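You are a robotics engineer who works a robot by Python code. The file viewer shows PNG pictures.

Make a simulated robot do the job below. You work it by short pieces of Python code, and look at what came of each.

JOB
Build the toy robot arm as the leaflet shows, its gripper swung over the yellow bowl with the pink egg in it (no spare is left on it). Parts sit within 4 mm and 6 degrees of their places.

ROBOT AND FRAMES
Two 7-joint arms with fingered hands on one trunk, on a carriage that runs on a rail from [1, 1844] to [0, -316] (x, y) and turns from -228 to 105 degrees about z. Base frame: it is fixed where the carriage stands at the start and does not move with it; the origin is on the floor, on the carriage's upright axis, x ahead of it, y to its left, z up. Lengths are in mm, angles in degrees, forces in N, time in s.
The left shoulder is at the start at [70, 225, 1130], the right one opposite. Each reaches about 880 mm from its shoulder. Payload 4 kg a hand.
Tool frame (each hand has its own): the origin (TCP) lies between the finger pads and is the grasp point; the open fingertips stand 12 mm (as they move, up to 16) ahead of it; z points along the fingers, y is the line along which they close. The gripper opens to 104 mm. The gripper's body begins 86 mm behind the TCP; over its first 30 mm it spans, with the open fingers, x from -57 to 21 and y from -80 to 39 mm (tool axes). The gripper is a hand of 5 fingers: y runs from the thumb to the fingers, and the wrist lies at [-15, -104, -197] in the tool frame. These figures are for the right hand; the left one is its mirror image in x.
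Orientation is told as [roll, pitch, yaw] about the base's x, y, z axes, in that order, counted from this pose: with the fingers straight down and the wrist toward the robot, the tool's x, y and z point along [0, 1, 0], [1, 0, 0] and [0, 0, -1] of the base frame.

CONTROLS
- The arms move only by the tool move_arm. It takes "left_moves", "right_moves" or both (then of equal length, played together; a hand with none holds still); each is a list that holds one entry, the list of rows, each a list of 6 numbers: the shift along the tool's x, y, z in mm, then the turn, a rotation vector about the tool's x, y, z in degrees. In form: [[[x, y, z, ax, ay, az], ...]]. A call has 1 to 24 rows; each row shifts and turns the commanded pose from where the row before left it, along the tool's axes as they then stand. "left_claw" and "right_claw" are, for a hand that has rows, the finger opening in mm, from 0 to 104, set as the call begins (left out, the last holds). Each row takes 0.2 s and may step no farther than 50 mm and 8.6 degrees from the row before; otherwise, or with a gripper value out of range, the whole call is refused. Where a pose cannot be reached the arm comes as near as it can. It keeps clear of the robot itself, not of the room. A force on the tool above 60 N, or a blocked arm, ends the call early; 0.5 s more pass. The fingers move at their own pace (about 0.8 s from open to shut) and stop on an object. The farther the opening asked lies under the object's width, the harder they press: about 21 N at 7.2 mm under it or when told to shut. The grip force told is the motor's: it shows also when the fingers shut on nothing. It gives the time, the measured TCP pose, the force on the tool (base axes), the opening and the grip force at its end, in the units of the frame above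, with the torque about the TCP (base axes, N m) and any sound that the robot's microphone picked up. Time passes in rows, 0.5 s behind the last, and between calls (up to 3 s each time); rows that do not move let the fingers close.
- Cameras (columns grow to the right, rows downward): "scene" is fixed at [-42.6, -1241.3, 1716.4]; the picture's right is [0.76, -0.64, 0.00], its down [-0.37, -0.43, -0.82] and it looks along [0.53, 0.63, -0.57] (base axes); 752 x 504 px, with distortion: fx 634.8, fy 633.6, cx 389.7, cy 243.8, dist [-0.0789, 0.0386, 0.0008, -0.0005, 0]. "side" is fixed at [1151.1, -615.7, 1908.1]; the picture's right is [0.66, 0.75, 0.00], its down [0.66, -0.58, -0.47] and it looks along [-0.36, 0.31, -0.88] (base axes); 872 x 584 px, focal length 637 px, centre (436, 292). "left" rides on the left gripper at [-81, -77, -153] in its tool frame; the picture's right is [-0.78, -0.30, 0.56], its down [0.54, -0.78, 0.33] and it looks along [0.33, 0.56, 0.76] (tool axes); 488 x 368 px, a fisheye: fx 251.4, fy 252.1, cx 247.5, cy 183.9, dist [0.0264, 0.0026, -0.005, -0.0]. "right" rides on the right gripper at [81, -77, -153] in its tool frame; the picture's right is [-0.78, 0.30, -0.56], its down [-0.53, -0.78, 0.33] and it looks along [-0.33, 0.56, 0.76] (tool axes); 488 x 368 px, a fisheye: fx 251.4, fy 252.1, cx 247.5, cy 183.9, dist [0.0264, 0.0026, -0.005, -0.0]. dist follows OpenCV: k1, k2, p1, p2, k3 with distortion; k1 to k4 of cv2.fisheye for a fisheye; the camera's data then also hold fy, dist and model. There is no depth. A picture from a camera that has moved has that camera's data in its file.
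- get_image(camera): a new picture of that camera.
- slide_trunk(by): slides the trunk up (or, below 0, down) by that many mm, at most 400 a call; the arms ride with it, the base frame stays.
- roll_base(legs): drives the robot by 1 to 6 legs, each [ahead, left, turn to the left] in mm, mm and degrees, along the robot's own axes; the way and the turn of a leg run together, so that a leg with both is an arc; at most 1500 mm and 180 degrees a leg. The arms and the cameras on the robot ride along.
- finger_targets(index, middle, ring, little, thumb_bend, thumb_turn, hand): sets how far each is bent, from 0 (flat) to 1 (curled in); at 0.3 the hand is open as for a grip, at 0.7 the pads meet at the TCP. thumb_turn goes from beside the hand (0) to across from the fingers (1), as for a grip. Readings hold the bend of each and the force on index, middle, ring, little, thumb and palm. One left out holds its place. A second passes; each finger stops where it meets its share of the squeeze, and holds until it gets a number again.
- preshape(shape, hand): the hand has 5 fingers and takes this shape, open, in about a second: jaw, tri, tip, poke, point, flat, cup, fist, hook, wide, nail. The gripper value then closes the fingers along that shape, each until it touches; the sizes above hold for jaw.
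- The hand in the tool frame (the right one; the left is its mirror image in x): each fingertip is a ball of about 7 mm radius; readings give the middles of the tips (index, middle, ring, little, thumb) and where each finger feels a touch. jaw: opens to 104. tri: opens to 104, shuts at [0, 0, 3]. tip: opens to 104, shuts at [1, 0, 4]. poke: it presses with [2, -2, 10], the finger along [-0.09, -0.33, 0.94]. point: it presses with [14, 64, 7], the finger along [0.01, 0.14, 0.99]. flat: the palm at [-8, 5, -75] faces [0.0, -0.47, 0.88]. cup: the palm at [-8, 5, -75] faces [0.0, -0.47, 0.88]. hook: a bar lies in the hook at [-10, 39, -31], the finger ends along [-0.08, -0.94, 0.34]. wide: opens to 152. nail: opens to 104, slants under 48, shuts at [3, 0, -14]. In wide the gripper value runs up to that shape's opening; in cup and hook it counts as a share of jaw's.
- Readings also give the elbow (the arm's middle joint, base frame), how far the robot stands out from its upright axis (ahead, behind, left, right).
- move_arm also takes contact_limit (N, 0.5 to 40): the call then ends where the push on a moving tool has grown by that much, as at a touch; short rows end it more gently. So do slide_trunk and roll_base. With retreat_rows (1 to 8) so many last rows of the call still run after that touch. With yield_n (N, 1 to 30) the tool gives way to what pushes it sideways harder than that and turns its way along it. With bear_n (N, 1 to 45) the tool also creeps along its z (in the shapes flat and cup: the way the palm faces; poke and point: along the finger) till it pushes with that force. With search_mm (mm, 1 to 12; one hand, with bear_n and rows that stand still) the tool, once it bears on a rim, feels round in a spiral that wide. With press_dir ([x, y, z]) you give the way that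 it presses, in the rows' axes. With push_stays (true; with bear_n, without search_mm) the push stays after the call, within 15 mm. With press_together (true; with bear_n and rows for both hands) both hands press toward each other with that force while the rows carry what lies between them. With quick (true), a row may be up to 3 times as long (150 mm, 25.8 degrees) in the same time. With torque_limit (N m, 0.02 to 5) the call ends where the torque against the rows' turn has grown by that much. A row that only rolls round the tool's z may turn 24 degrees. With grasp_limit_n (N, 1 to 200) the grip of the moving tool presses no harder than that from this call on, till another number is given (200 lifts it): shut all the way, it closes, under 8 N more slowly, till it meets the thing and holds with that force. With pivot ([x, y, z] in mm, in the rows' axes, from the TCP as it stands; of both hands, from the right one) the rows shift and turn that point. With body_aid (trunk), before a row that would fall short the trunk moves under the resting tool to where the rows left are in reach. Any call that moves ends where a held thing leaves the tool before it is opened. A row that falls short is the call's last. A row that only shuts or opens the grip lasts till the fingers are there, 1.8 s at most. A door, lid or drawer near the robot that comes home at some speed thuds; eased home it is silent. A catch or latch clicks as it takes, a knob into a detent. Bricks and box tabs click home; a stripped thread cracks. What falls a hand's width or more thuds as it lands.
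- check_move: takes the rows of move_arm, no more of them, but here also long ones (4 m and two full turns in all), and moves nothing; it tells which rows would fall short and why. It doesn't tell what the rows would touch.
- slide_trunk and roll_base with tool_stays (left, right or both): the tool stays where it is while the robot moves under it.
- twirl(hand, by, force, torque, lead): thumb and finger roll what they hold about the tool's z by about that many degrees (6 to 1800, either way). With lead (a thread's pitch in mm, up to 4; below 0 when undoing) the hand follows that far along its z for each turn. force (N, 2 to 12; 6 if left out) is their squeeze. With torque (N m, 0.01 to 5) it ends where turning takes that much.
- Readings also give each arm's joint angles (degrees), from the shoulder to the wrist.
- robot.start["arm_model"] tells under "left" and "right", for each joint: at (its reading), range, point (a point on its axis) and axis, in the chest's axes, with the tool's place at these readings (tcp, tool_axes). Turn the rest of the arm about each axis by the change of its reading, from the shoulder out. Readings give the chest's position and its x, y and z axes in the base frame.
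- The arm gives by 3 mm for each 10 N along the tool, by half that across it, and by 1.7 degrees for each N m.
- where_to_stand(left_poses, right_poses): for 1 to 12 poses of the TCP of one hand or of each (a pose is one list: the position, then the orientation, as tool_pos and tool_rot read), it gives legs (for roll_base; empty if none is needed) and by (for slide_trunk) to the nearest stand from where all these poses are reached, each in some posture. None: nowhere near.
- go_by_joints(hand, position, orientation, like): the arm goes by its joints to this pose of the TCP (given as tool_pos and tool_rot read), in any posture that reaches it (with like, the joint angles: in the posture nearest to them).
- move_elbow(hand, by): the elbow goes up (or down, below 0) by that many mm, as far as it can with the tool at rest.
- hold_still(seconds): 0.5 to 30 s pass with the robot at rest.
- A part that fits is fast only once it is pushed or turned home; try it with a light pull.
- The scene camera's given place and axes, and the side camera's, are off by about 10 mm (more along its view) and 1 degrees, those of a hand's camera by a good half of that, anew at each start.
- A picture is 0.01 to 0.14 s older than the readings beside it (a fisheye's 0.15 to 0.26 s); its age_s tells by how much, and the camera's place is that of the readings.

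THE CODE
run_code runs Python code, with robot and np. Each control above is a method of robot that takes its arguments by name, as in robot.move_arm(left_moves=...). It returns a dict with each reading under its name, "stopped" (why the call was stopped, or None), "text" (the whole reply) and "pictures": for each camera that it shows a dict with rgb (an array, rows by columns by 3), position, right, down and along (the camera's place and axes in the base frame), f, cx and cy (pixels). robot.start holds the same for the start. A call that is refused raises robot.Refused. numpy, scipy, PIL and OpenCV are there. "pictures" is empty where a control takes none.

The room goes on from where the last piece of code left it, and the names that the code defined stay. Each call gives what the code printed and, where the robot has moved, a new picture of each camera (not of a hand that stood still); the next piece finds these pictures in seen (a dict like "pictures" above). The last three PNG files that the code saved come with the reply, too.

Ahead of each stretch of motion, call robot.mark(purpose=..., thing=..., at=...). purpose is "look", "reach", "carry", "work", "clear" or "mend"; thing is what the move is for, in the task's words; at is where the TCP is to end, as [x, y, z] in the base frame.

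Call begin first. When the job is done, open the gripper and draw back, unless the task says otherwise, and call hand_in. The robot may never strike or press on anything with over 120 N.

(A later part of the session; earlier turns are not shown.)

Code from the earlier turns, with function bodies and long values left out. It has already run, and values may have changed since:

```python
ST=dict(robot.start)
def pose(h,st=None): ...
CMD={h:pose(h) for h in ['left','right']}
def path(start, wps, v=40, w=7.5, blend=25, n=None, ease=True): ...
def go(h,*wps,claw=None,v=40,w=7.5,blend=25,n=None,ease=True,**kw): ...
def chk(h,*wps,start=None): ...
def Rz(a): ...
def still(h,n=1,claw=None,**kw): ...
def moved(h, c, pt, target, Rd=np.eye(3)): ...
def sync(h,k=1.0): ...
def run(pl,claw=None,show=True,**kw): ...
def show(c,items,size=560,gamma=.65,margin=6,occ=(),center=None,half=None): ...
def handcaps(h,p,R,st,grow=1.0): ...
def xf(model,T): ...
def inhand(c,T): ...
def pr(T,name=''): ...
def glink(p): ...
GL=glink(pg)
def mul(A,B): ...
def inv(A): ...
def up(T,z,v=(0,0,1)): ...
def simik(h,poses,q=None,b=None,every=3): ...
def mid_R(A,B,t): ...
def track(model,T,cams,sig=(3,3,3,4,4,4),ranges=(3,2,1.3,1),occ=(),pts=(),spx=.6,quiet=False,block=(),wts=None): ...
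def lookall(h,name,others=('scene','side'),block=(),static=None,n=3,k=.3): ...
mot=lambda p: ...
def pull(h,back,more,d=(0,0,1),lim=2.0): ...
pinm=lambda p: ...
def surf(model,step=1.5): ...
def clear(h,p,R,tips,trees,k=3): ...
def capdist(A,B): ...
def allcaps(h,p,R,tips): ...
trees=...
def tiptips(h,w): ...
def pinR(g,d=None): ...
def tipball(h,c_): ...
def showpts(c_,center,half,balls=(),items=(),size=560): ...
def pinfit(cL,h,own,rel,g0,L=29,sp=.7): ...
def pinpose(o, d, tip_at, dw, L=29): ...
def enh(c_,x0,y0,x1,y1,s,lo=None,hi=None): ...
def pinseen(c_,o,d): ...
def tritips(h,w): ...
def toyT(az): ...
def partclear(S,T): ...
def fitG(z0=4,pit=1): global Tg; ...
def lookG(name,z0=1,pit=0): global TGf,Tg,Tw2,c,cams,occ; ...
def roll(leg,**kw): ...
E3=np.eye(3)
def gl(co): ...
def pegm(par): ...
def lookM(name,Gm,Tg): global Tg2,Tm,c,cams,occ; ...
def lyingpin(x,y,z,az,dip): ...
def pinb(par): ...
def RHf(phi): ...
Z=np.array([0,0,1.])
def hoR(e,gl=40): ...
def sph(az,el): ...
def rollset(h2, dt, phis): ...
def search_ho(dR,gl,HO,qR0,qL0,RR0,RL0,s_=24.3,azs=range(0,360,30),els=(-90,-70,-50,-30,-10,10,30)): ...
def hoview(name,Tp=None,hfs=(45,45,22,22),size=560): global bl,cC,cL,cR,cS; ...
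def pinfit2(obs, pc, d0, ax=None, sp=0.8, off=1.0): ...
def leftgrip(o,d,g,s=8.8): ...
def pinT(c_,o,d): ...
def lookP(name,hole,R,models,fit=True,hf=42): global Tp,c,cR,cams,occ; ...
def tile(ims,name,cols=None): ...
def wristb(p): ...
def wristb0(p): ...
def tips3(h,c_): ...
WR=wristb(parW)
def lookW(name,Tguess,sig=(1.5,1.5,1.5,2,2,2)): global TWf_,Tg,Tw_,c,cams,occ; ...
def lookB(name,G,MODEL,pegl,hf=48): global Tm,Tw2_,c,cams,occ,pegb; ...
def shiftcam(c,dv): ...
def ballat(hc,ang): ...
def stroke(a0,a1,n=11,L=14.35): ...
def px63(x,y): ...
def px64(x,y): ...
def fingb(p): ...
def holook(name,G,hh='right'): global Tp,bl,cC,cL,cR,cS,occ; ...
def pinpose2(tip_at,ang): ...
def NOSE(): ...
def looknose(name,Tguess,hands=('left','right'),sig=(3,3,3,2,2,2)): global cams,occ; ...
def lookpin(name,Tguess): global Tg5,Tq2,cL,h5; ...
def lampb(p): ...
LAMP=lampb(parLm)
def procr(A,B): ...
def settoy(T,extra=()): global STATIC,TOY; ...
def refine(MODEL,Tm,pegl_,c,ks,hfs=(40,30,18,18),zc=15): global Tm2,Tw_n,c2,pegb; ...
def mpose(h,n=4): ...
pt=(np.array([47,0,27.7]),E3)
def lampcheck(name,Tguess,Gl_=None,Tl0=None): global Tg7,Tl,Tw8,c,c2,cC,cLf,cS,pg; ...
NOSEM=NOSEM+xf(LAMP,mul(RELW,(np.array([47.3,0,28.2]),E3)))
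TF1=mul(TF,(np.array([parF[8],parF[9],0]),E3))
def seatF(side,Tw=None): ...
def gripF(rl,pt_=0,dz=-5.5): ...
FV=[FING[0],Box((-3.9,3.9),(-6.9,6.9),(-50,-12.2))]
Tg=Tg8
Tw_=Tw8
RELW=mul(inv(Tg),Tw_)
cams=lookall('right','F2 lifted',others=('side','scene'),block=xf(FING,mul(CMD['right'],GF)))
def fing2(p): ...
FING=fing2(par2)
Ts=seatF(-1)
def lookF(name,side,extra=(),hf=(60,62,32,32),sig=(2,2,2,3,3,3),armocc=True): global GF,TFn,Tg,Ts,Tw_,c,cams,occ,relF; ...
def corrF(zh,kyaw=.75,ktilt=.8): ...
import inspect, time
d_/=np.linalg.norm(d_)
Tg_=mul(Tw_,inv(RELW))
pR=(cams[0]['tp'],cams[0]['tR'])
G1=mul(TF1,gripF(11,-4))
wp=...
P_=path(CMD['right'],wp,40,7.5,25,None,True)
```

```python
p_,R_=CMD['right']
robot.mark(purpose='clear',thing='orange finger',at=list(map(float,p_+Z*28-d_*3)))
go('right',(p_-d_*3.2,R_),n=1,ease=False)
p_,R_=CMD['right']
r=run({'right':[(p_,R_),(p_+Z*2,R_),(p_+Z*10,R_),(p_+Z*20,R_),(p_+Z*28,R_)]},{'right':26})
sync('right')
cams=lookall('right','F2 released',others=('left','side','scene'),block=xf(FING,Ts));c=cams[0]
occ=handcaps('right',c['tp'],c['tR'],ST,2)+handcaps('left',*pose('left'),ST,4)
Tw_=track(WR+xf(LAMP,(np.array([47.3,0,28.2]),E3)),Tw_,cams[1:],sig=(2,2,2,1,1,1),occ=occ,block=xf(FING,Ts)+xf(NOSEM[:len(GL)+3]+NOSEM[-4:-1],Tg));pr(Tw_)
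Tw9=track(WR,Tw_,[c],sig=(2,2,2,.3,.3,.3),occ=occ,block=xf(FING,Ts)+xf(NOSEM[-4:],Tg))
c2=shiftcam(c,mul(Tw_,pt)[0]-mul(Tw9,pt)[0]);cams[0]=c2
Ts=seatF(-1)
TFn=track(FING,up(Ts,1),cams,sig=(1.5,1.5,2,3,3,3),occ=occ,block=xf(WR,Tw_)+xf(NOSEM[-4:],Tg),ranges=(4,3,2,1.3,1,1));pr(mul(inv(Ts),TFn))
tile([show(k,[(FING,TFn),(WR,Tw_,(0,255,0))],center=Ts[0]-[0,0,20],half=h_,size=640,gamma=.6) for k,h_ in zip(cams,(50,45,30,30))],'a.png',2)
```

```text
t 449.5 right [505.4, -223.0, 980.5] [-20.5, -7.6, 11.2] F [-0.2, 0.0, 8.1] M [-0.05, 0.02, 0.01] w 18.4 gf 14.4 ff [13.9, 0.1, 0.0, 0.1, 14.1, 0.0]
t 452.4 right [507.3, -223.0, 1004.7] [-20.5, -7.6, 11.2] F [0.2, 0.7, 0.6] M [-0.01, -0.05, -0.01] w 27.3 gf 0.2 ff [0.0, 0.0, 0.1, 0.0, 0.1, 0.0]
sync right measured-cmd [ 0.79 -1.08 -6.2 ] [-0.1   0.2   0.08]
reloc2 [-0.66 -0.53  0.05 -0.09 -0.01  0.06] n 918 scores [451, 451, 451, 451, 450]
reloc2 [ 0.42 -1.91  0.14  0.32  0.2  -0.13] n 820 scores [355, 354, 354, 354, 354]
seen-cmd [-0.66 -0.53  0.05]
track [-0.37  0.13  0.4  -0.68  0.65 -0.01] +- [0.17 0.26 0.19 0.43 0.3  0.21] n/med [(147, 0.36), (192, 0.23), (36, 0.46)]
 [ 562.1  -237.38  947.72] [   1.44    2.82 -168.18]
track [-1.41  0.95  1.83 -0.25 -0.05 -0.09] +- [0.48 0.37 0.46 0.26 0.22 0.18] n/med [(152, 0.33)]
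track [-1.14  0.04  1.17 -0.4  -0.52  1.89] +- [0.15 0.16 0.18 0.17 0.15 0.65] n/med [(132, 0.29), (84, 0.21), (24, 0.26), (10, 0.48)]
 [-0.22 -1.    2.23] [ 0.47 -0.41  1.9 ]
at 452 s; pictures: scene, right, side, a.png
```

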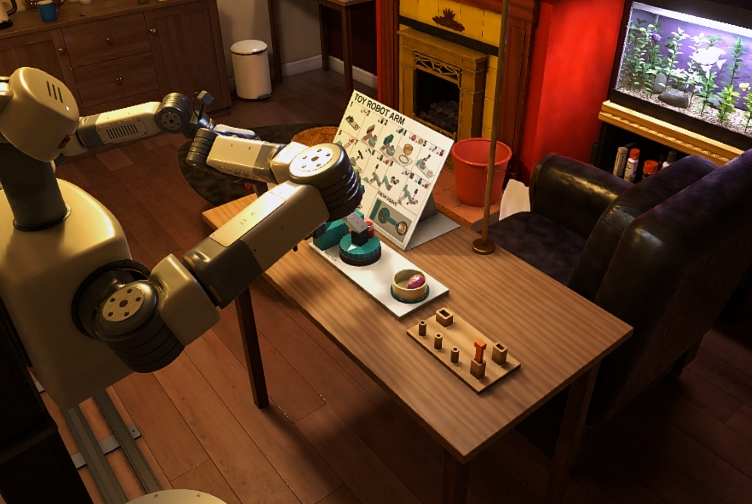

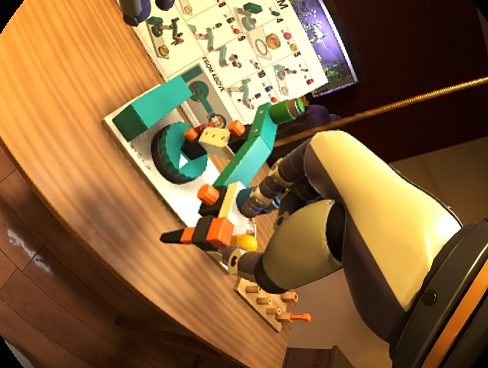

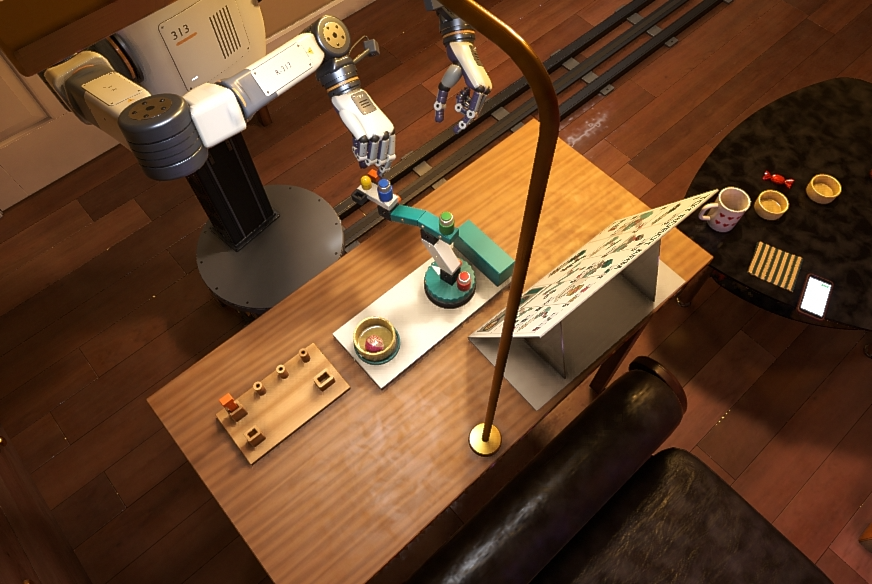

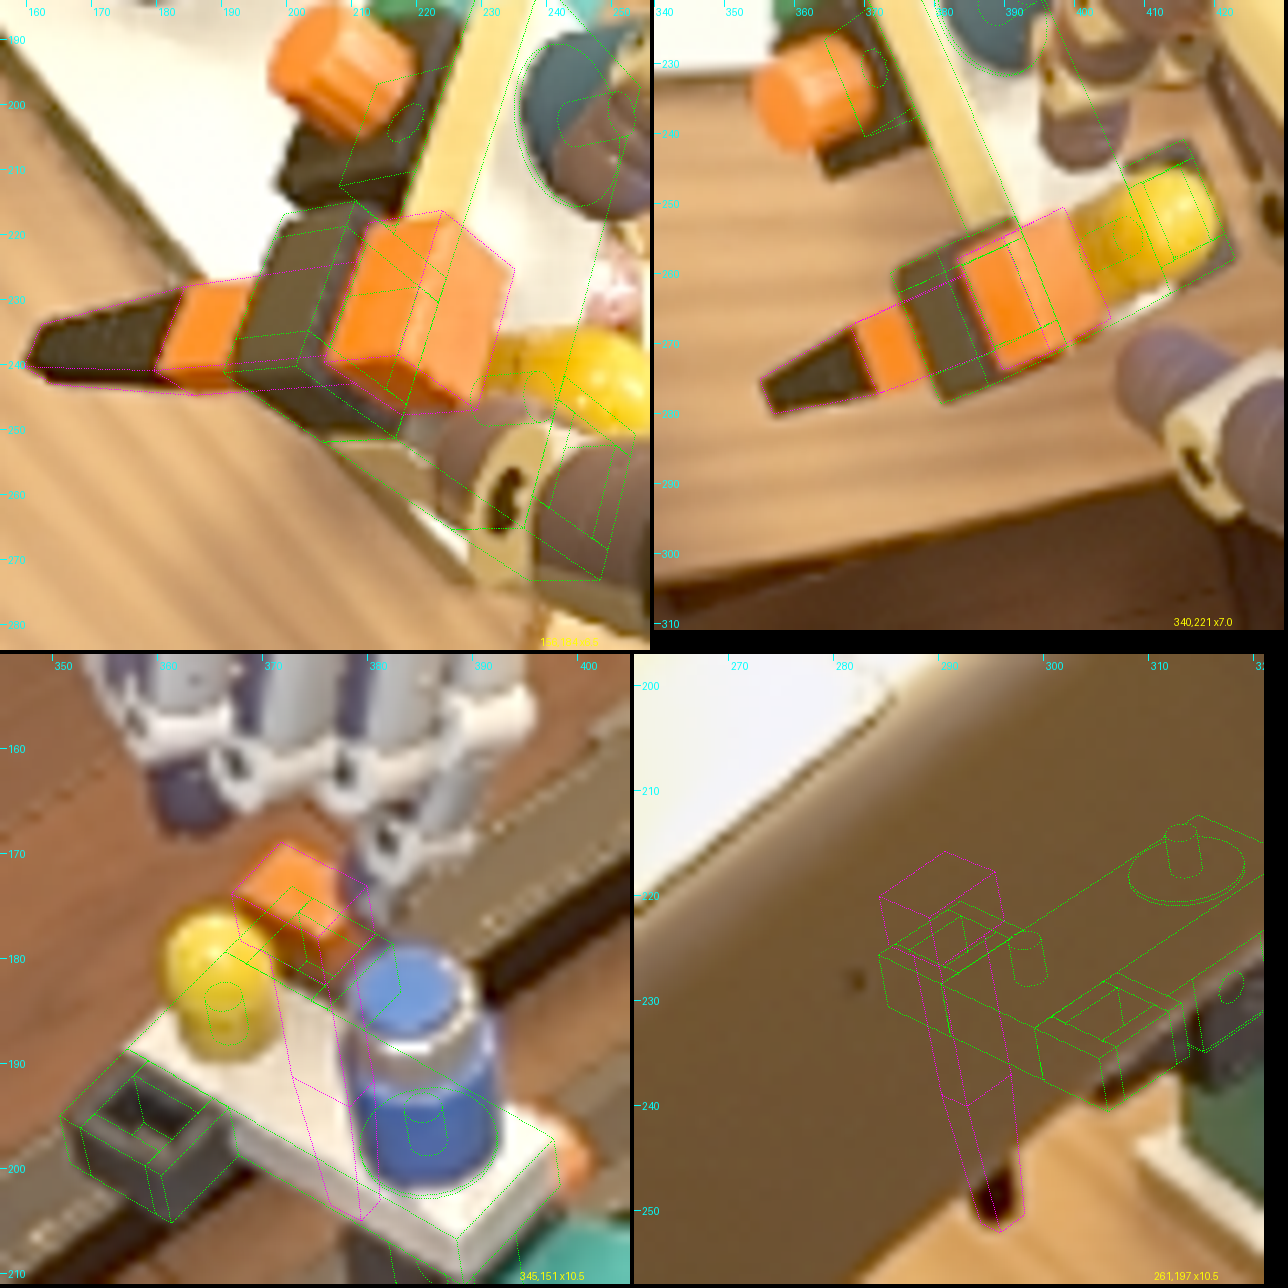

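```python
ims=[show(cams[0],[],center=Ts[0]-[0,0,12],half=24,size=900,gamma=.45),show(cams[0],[(FING,Ts,(0,0,255)),(WR,Tw_,(0,255,0))],center=Ts[0]-[0,0,12],half=24,size=900,gamma=.45)]
ims[0].save('a.png');ims[1].save('b.png')
tile([show(cams[1],[],center=Ts[0]-[0,0,12],half=18,size=600,gamma=.45),show(cams[2],[],center=Ts[0]-[0,0,12],half=12,size=600,gamma=.45)],'c.png')
```

```text
at 452 s; pictures: a.png, b.png, c.png
```

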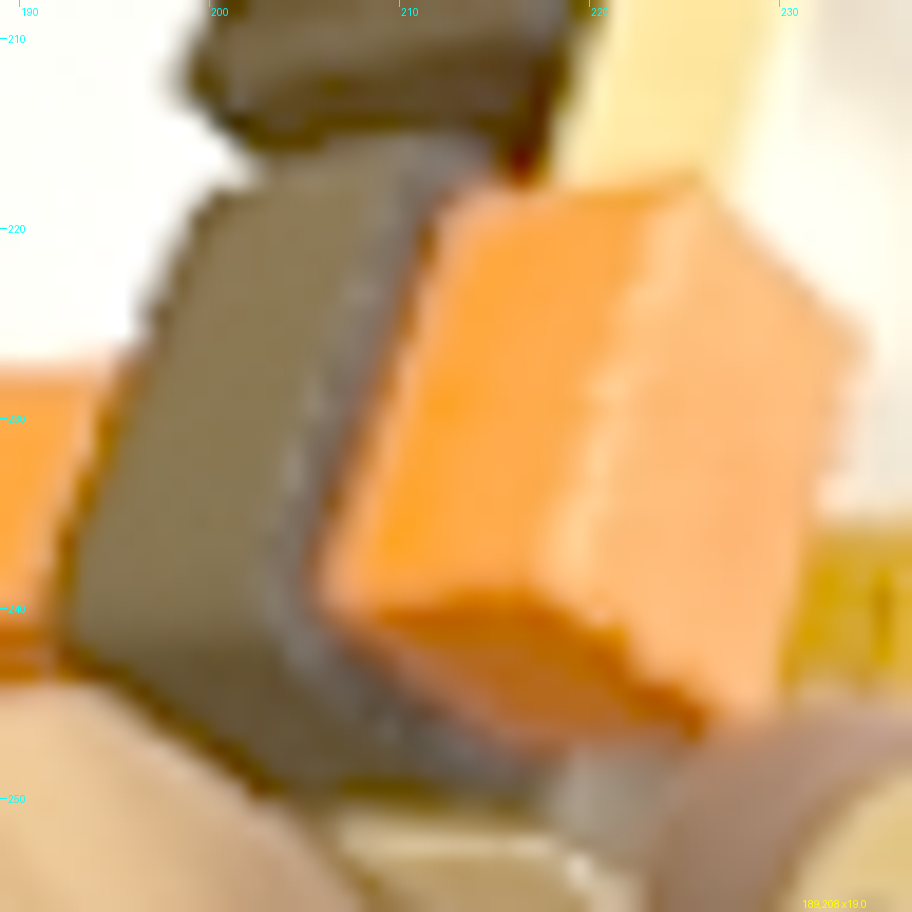

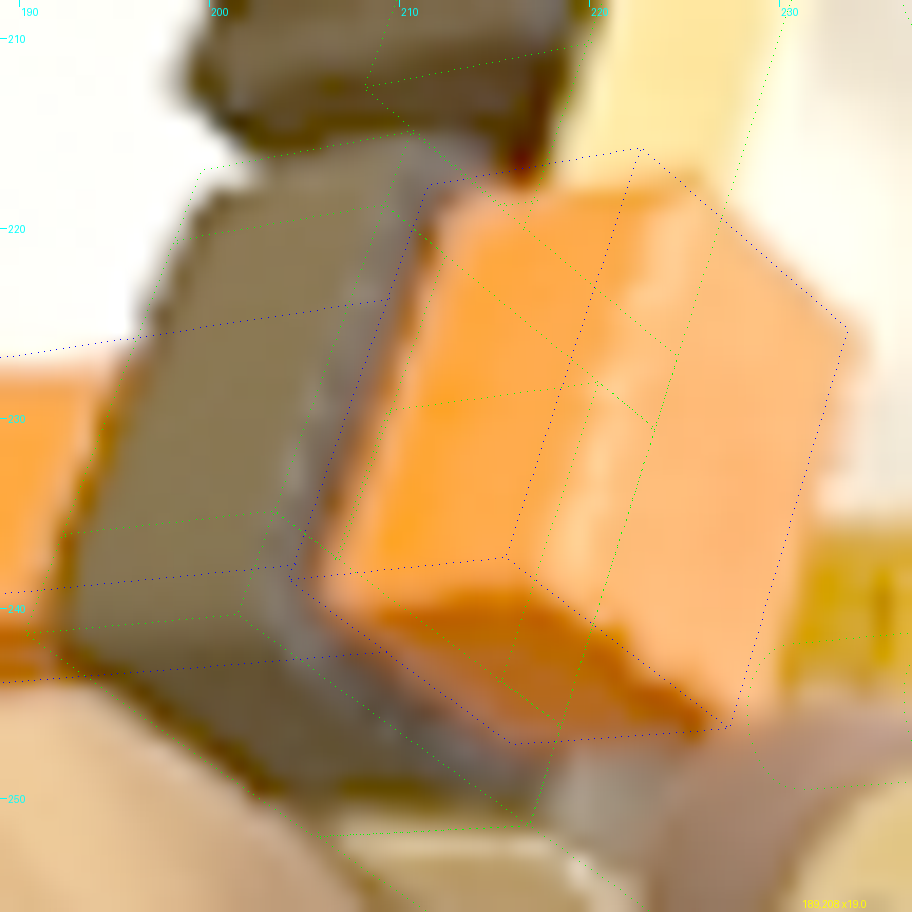

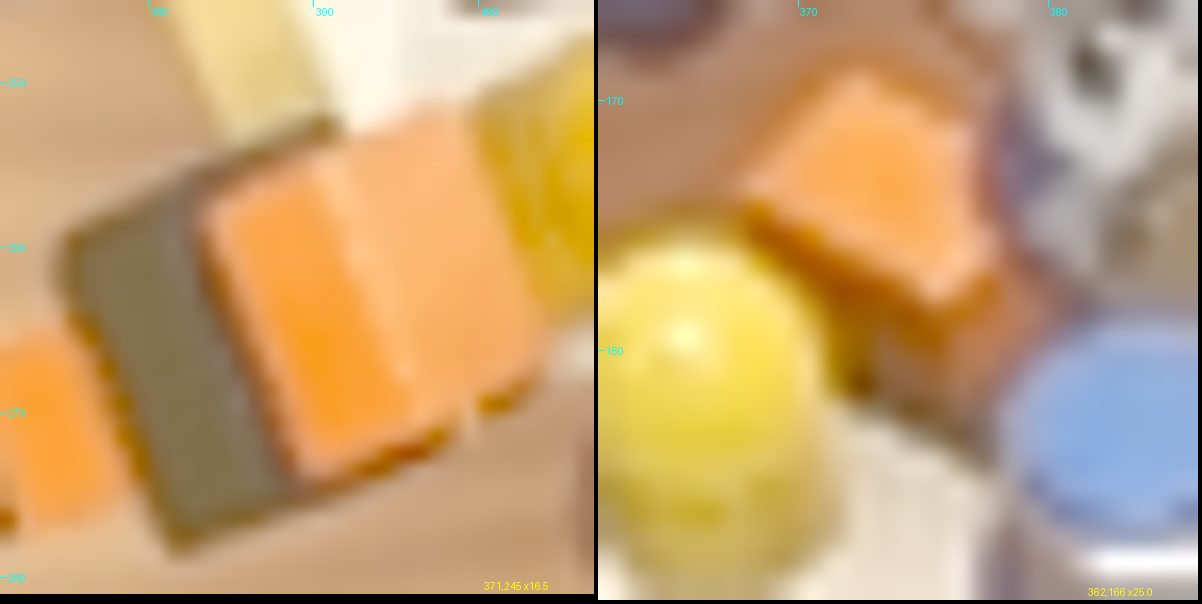

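```python
p_,R_=CMD['right'];zs=Ts[1][:,2]
ball=c2['tp']+c2['tR']@np.array([.5,0,3.4]);want=TFn[0]+zs*7;e=want-ball;lat=e-zs*(e@zs);print(e,lat)
print([clear('right',c2['tp']+e-zs*k,c2['tR'],tiptips('right',0),{'toy':trees['toy']},2) for k in (0,4)])
robot.mark(purpose='work',thing='orange finger',at=list(map(float,p_+e)))
r=run({'right':[(p_+lat,R_)]*10},{'right':0},bear_n=12,press_dir=list(map(float,R_.T@-zs)),grasp_limit_n=10)
print(r.get('heard'),r.get('right_mean force'),r.get('right_touch'),r['right_fingertips'])
```

```text
[-0.81  2.   -5.8 ] [-1.12  2.08 -0.09]
[{'toy': [(8.5, 'thD'), (8.9, 'idxD')]}, {'toy': [(7.8, 'thD'), (8.3, 'idxD')]}]
t 454.9 right [504.3, -220.3, 994.7] [-20.3, -7.5, 11.1] F [-2.2, 0.3, 7.9] M [-0.02, -0.05, 0.0] w 0.0 gf 9.8 ff [0.0, 0.1, 0.1, 0.0, 0.1, 0.0]
None [-0.53, -0.15, 2.64] None [[3.0, 4.5, 4.4], [-7.5, -3.0, -56.1], [-24.9, -6.4, -62.8], [-36.2, -6.7, -68.7], [-1.5, -4.4, 3.9]]
at 455 s; pictures: scene, right, side
```

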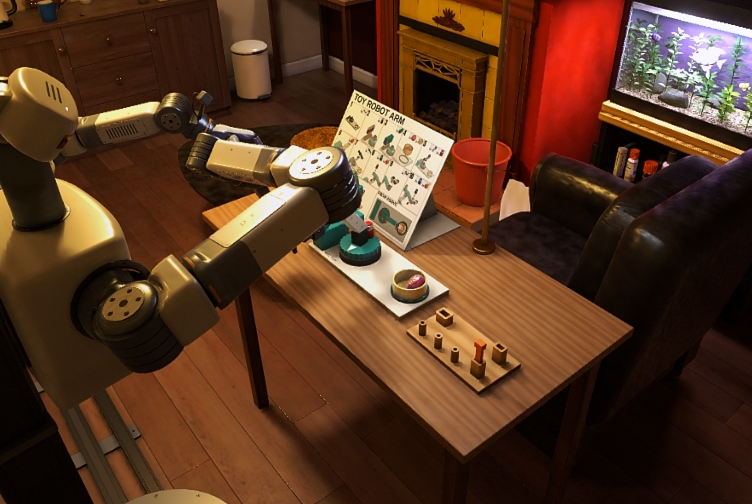

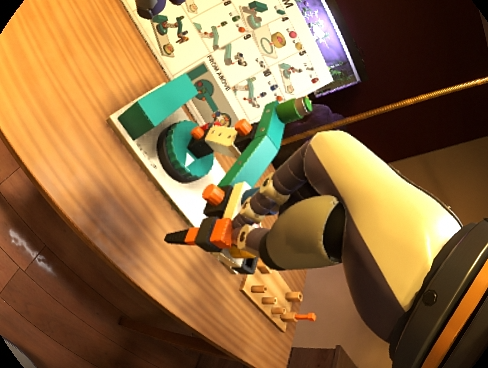

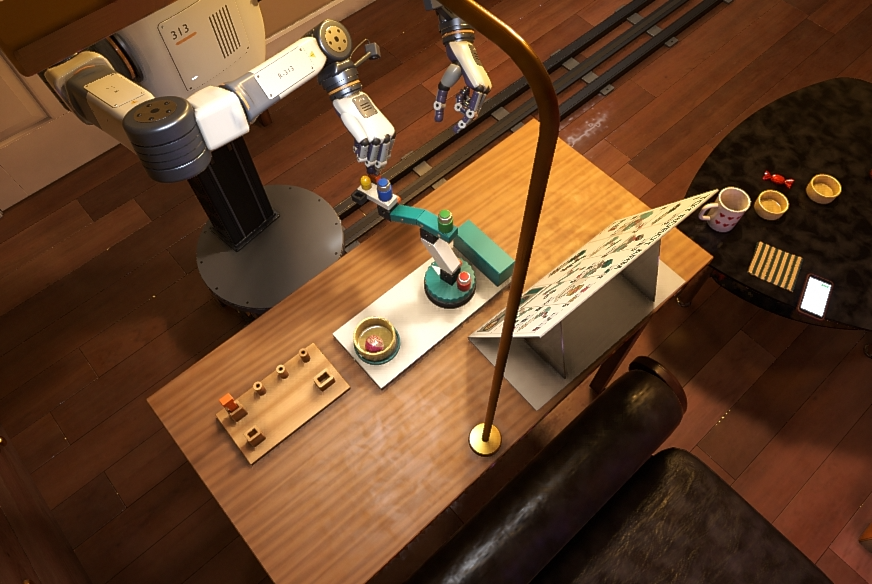

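```python
r=still('right',6,bear_n=12.5,press_dir=list(map(float,CMD['right'][1].T@-zs)))
print(r.get('heard'),r.get('right_mean force'),r.get('right_touch'),r['right_fingertips'])
def lookS(name,sides,hf=(50,45,30,30),hands=('right','left')):
    global cams,c,occ,Tw_,TFS,c2
    blk=sum([xf(FING,seatF(s)) for s in sides],[])
    cams=lookall('right',name,others=('left','side','scene'),block=blk);c=cams[0]
    occ=handcaps('right',c['tp'],c['tR'],ST,2)+handcaps('left',*pose('left'),ST,4)
    Tw_=track(WR+xf(LAMP,(np.array([47.3,0,28.2]),E3)),Tw_,cams[1:],sig=(2,2,3,1,2,1),occ=occ,ranges=(4,3,2,1.3,1),block=blk+xf(NOSEM[:len(GL)+3]+NOSEM[-4:-1],Tg));pr(Tw_)
    Tw9=track(WR,Tw_,[c],sig=(2,2,2,.3,.3,.3),occ=occ,block=blk+xf(NOSEM[-4:],Tg),quiet=True)
    c2=shiftcam(c,mul(Tw_,pt)[0]-mul(Tw9,pt)[0]);cams[0]=c2;TFS={}
    for s in sides:
        T_=seatF(s);TFS[s]=track(FING,up(T_,1.5),cams,sig=(1.5,1.5,2,3,3,3),occ=occ,block=xf(WR,Tw_)+xf(NOSEM[-4:],Tg)+sum([xf(FING,seatF(q)) for q in sides if q!=s],[]),ranges=(4,3,2,1.3,1,1));print('finger',s);pr(mul(inv(T_),TFS[s]))
    tile([show(k,[(FING,TFS[s]) for s in sides]+[(WR,Tw_,(0,255,0))],center=seatF(sides[-1])[0]-[0,0,20],half=h_,size=640,gamma=.6) for k,h_ in zip(cams,hf)],'a.png',2)
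lookS('F2 top press',[-1])
```

```text
t 456.4 right [504.7, -219.7, 993.6] [-20.2, -7.7, 11.3] F [-2.4, -0.3, 11.2] M [0.05, -0.06, 0.02] w 0.0 gf 10.2 ff [0.1, 0.1, 0.1, 0.1, 0.0, 0.0]
None [-2.83, 0.39, 10.2] None [[3.0, 4.5, 4.4], [-8.3, -1.5, -58.4], [-25.2, -4.2, -66.1], [-37.5, -5.2, -70.6], [-1.1, -6.1, 3.6]]
reloc2 [-0.48 -0.94  1.14 -0.    0.23  0.1 ] n 937 scores [373, 372, 372, 368, 366]
reloc2 [ 2.08 -1.05  5.21  0.23  0.91 -0.04] n 804 scores [257, 243, 243, 236, 232]
seen-cmd [-0.62 -1.95  0.47]
track [-1.34  0.66 -2.12 -0.75 -2.67  0.27] +- [0.19 0.3  0.21 0.53 0.34 0.23] n/med [(99, 0.35), (190, 0.19), (21, 0.41)]
 [ 560.76 -236.72  945.6 ] [   2.73    5.28 -167.82]
track [-0.57 -3.23 -3.06 -0.31  0.66  2.1 ] +- [0.27 0.3  0.33 0.28 0.22 1.03] n/med [(86, 0.28), (45, 0.19), (8, 0.34), (7, 0.26)]
finger -1
 [ 2.96 -1.37 -1.58] [-0.61  0.04  2.14]
at 456 s; pictures: scene, side, a.png
```

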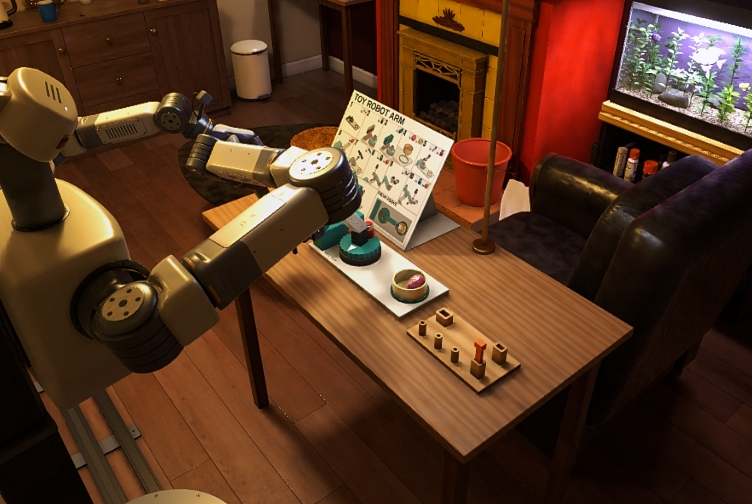

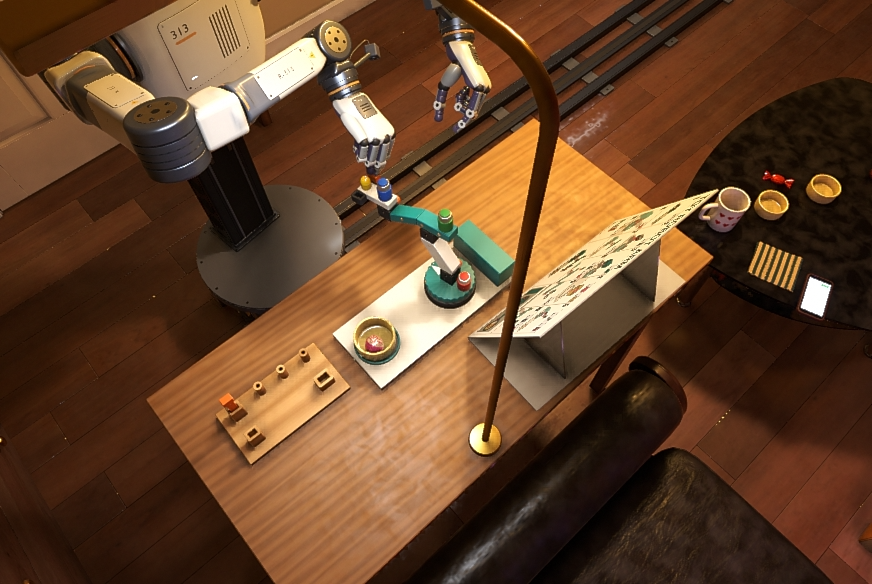

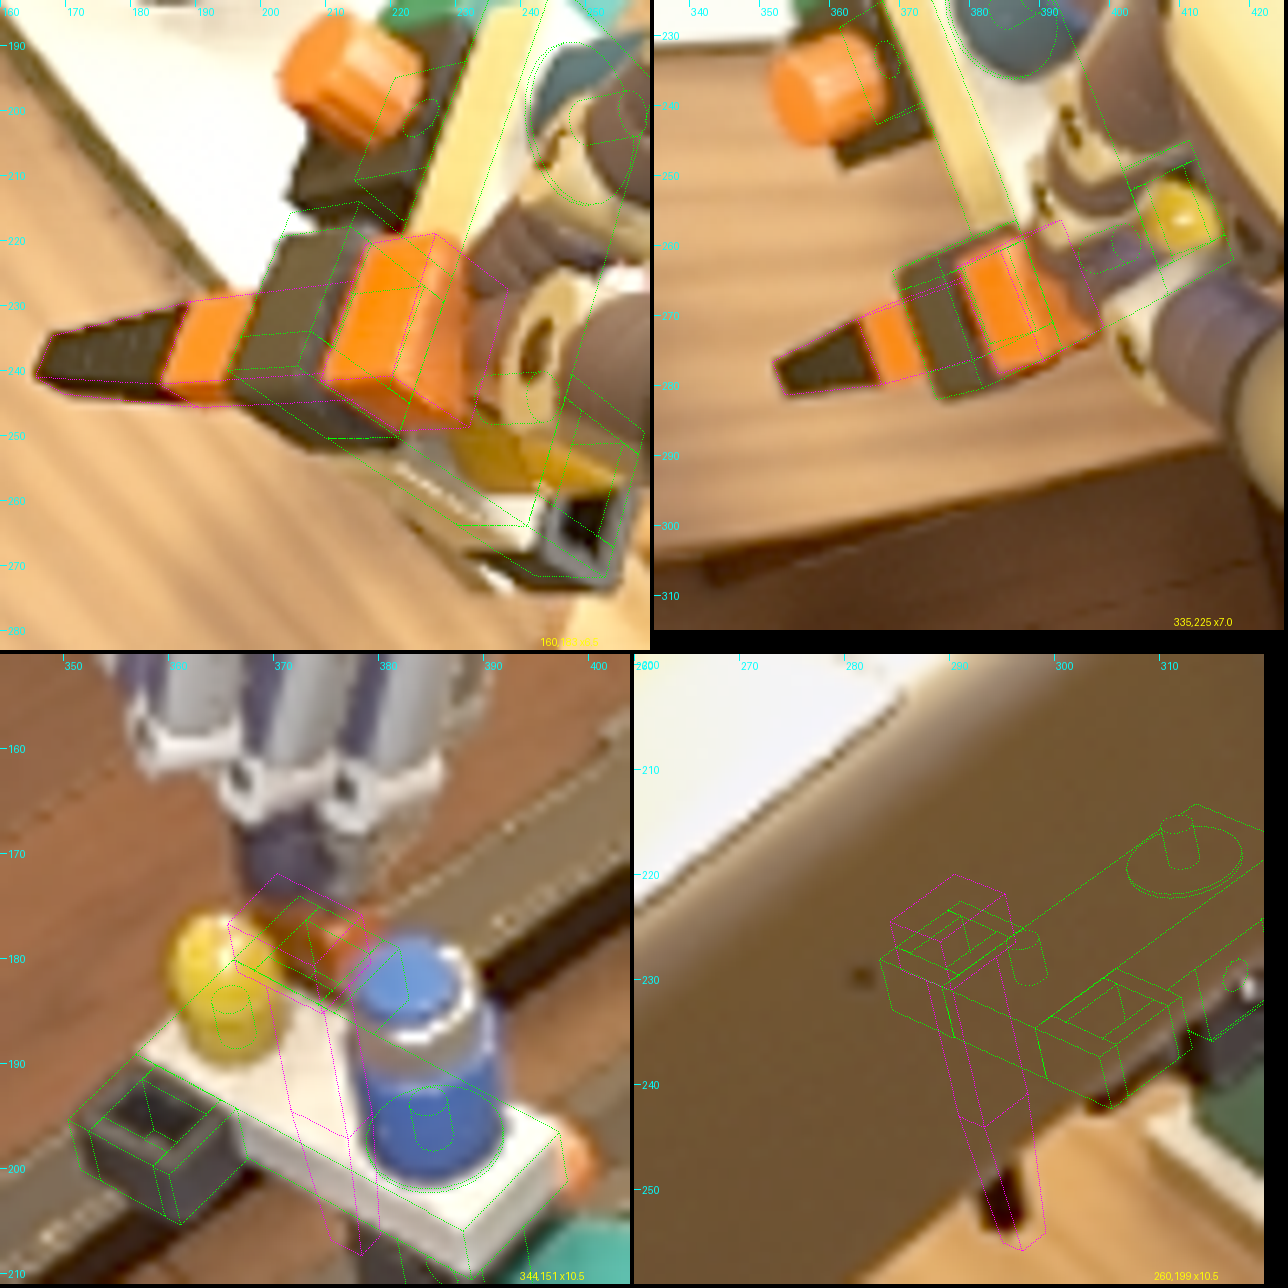

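```python
CMD['right']=(CMD['right'][0]+[.8,-.5,-6.5],CMD['right'][1])
FP=xf(FING,mul(inv(Tg_),up(seatF(-1,mul(Tg_,RELW)),1)))
settoy(Tg_,FP)
p_,R_=CMD['right']
wp=[(p_+Z*68,R_),(np.array([555,-420,1055.]),mid_R(R_,G1[1],.5)),up(G1,65),up(G1,17)]
P_=path(CMD['right'],wp,40,7.5,25,None,True);print(len(P_))
for q in P_[:9]: print(q[0].round(),clear('right',q[0],q[1],tiptips('right',34),{'toy':trees['toy']},1))
print(trees.keys())
q=P_[-1];print(clear('right',G1[0],G1[1],tiptips('right',34),trees,1))
```

```text
17
[ 506. -220. 1011.] {'toy': [(15.5, 'idxD')]}
[ 506. -224. 1046.] {'toy': [(31.6, 'idxD')]}
[ 513. -251. 1055.] {'toy': [(34.4, 'idxD')]}
[ 522. -286. 1055.] {'toy': [(42.6, 'idxD')]}
[ 530. -320. 1055.] {'toy': [(64.1, 'idxM')]}
[ 539. -355. 1055.] {'toy': [(88.5, 'idxM')]}
[ 547. -389. 1055.] {'toy': [(116.4, 'idxM')]}
[ 557. -424. 1052.] {'toy': [(144.6, 'idxM')]}
[ 568. -458. 1037.] {'toy': [(166.9, 'idxM')]}
dict_keys(['toy', 'base', 'tt', 'fing'])
{'toy': [(362.0, 'idxP')], 'base': [(47.9, 'idxD')], 'tt': [(376.6, 'idxP')], 'fing': [(2.9, 'thD')]}
at 456 s; pictures: none, as the robot has not moved
```

```python
robot.mark(purpose='reach',thing='second orange finger',at=list(map(float,G1[0])))
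go('right',(p_+Z*8,R_),n=1,ease=False,show=False) if False else None
r=run({'right':P_[:1]},show=False)
r=run({'right':P_[1:]},{'right':34})
sync('right')
cams=lookall('right','over F1',block=xf(FING,TF1));c=cams[0]
occ=handcaps('right',c['tp'],c['tR'],ST,2)
TF1n=track(FV,TF1,[c],sig=(2,2,.7,1,1,3),occ=occ,ranges=(4,3,2,1.3,1));pr(TF1n)
tile([show(k,[(FV,TF1n)],center=TF1n[0]-[0,0,15],half=h_,size=640,gamma=.6) for k,h_ in zip(cams,(60,30,30))],'a.png',3)
```

```text
t 460.9 right [636.9, -671.1, 889.2] [11.4, -3.9, 88.4] F [-1.2, 0.6, -0.2] M [0.01, 0.0, 0.01] w 35.1 gf 0.0 ff [0.0, 0.0, 0.0, 0.0, 0.0, 0.1]
sync right measured-cmd [-3.54 -1.51 -2.32] [-0.09  0.34 -0.37]
reloc2 [ 0.2  -2.01  0.61  0.17  0.05 -0.03] n 1316 scores [440, 439, 438, 438, 436]
seen-cmd [ 0.2  -2.01  0.61]
track [ 0.53 -0.27 -0.03 -1.04  2.28 -0.79] +- [0.21 0.38 0.65 0.43 0.35 0.79] n/med [(64, 0.28)]
 [ 639.77 -669.66  876.65] [-1.1   2.25 -1.95]
at 461 s; pictures: scene, right, side, a.png
```

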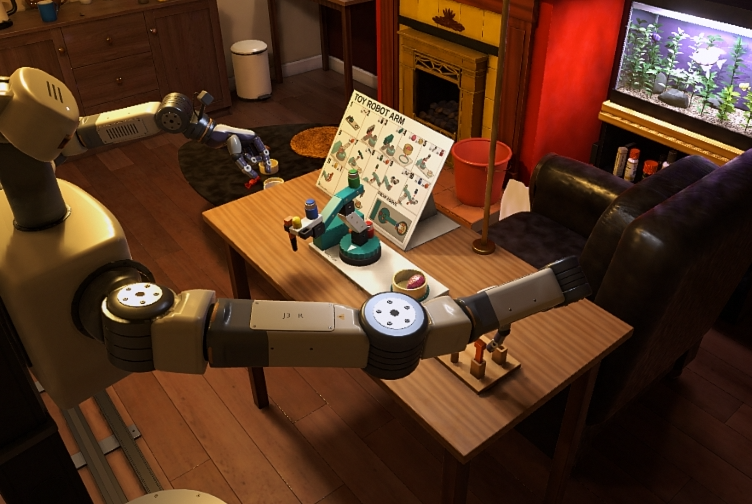

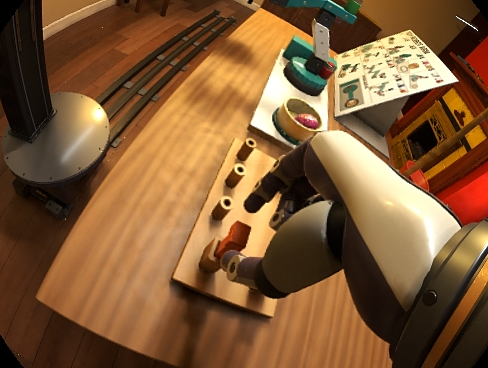

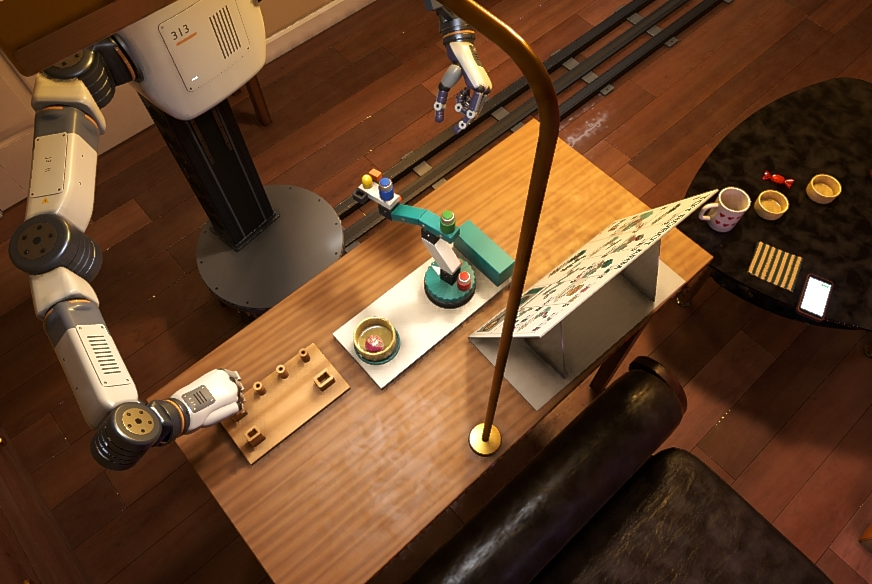

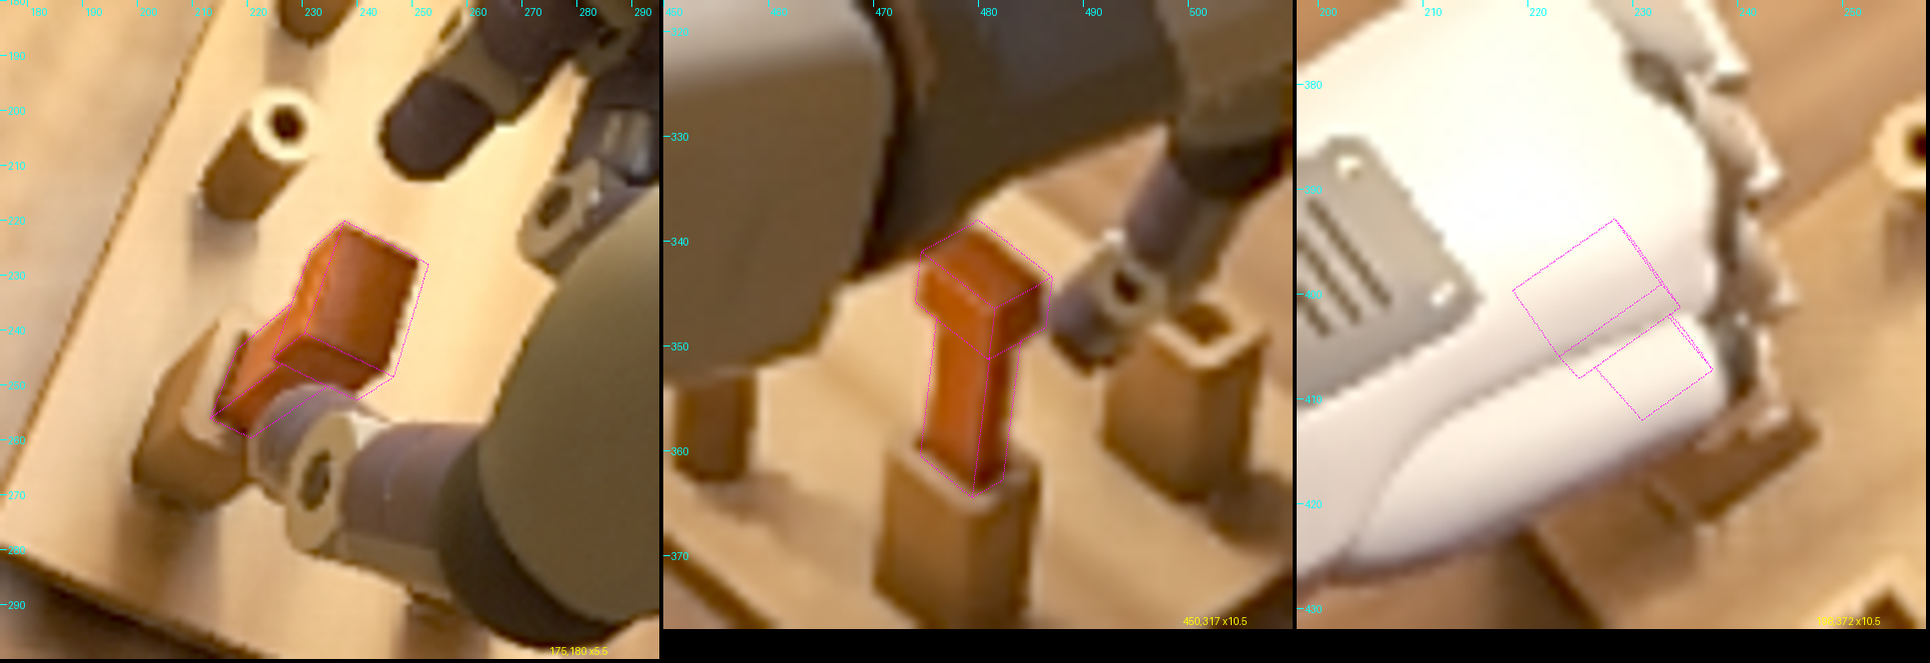

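```python
hc=(TF1[0]+TF1n[0])/2-[.2,0,0]
pw=c['tp']+c['tR']@np.array([.5,-.3,3.4])
tg=moved('right',c,pw,hc-Z*5.2,Rz(-.3));print(tg[0]-CMD['right'][0])
r=run({'right':[(tg[0]+Z*9,tg[1]),(tg[0]+Z*3,tg[1]),tg]})
cams=lookall('right','at F1',block=xf(FING,TF1));c=cams[0]
occ=handcaps('right',c['tp'],c['tR'],ST,2)
TF1n=track(FV,TF1,[c],sig=(2,2,.7,1,1,3),occ=occ,ranges=(4,3,2,1.3,1));pr(TF1n)
pw=c['tp']+c['tR']@np.array([.5,-.3,3.4]);print('pinch point rel head top',pw-TF1n[0],pw-TF1[0])
tile([show(k,[(FV,TF1n)],center=TF1n[0]-[0,0,10],half=h_,size=640,gamma=.6) for k,h_ in zip(cams[:2],(45,24))],'a.png',3)
```

```text
[  3.42   3.17 -15.03]
t 461.8 right [641.0, -670.1, 876.3] [11.4, -3.9, 88.3] F [-0.1, 0.1, -0.4] M [0.02, -0.05, 0.01] w 35.1 gf 0.1 ff [0.0, 0.0, 0.0, 0.0, 0.0, 0.1]
reloc2 [ 0.03  0.03  1.29  0.02 -0.03 -0.04] n 1357 scores [436, 436, 436, 435, 431]
seen-cmd [ 0.69 -1.72  3.23]
track [-0.07 -0.11 -0.55 -1.27  1.19 -0.57] +- [0.21 0.37 0.63 0.43 0.34 0.75] n/med [(78, 0.49)]
 [ 639.17 -669.51  876.14] [-1.3   1.16 -1.71]
pinch point rel head top [ 0.63  0.26 -2.06] [ 0.56  0.14 -2.6 ]
at 462 s; pictures: scene, right, side, a.png
```

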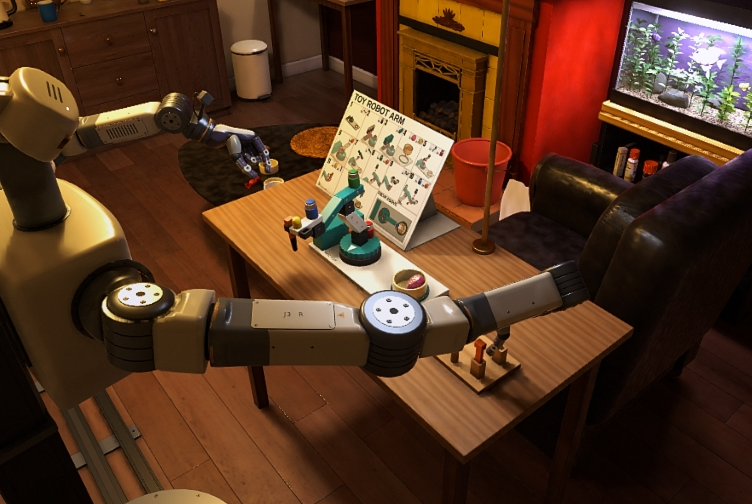

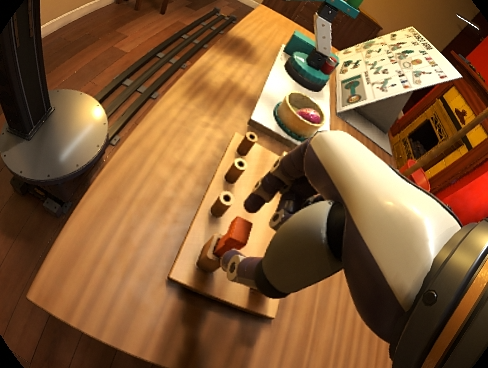

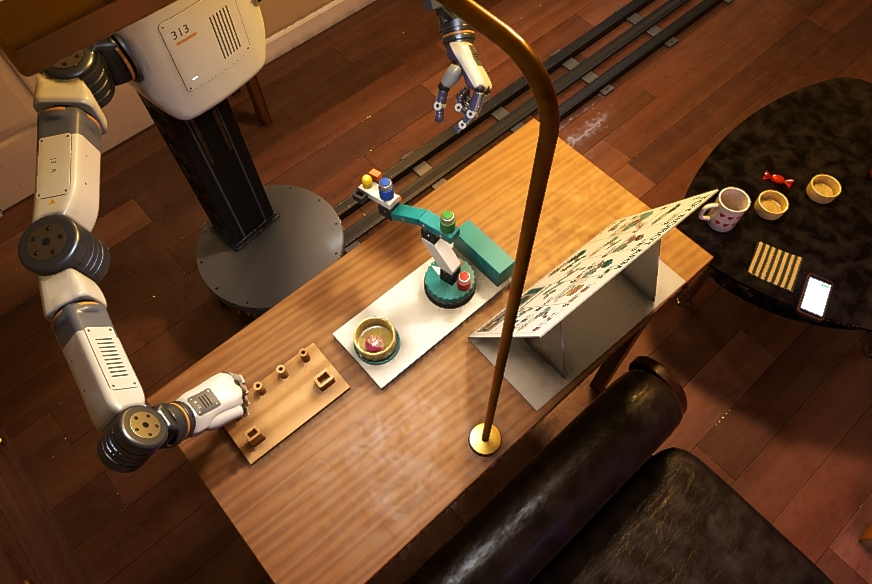

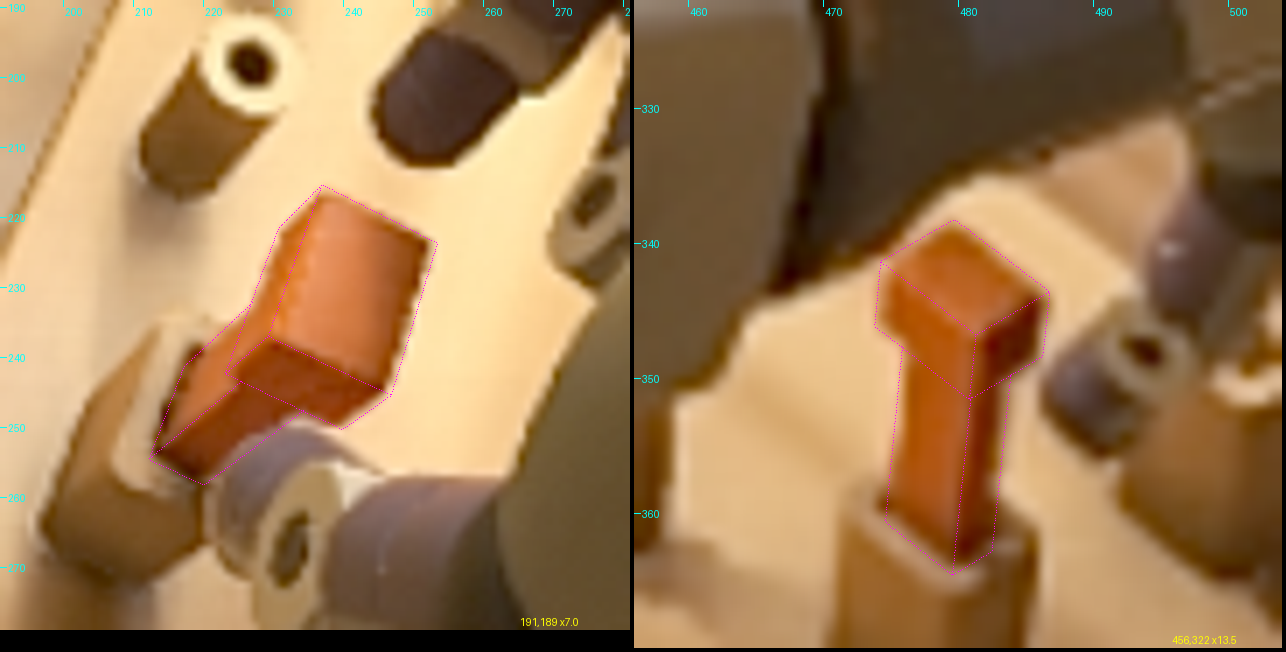

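```python
p_,R_=CMD['right'];q=(p_+[-.4,0,-2.2],R_)
r=run({'right':[q]*4},{'right':0},grasp_limit_n=10)
print(r.get('right_touch'),r['right_fingertips'])
cams=lookall('right','F1 gripped',block=xf(FING,TF1));c=cams[0]
occ=handcaps('right',c['tp'],c['tR'],ST,2)
TF1g=track(FV,TF1n,[c],sig=(2,2,.7,2,2,3),occ=occ,ranges=(4,3,2,1.3,1));pr(TF1g)
pw=c['tp']+c['tR']@np.array([.5,-.3,3.4]);print('pinch point rel head top',pw-TF1g[0])
GF=inhand(c,TF1g)
tile([show(k,[(FV,TF1g)],center=TF1n[0]-[0,0,10],half=h_,size=640,gamma=.6) for k,h_ in zip(cams[:2],(45,24))],'a.png',3)
```

```text
t 463.0 right [640.9, -668.0, 874.9] [11.3, -3.8, 88.5] F [-0.2, -0.4, -0.3] M [-0.02, 0.0, 0.05] w 18.4 gf 9.9 ff [4.1, 0.0, 0.0, 0.0, 4.0, 0.1]
[[0.3, 9.8, 3.3], None, None, None, [0.1, -10.5, 2.5]] [[-0.7, 15.6, 3.5], [-7.7, -4.3, -48.5], [-24.5, -6.8, -56.6], [-36.5, -8.0, -62.3], [-0.3, -16.0, 2.7]]
reloc2 [ 0.07 -1.75 -0.34  0.08 -0.02 -0.14] n 1360 scores [423, 422, 422, 421, 419]
seen-cmd [ 0.11 -2.31  2.63]
track [0.51 0.51 0.07 0.02 1.51 2.24] +- [0.22 0.44 0.67 0.5  0.31 0.97] n/med [(51, 0.33)]
 [ 639.69 -669.    876.21] [-1.3   2.67  0.53]
pinch point rel head top [-0.86 -0.84 -4.93]
at 463 s; pictures: scene, right, side, a.png
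```

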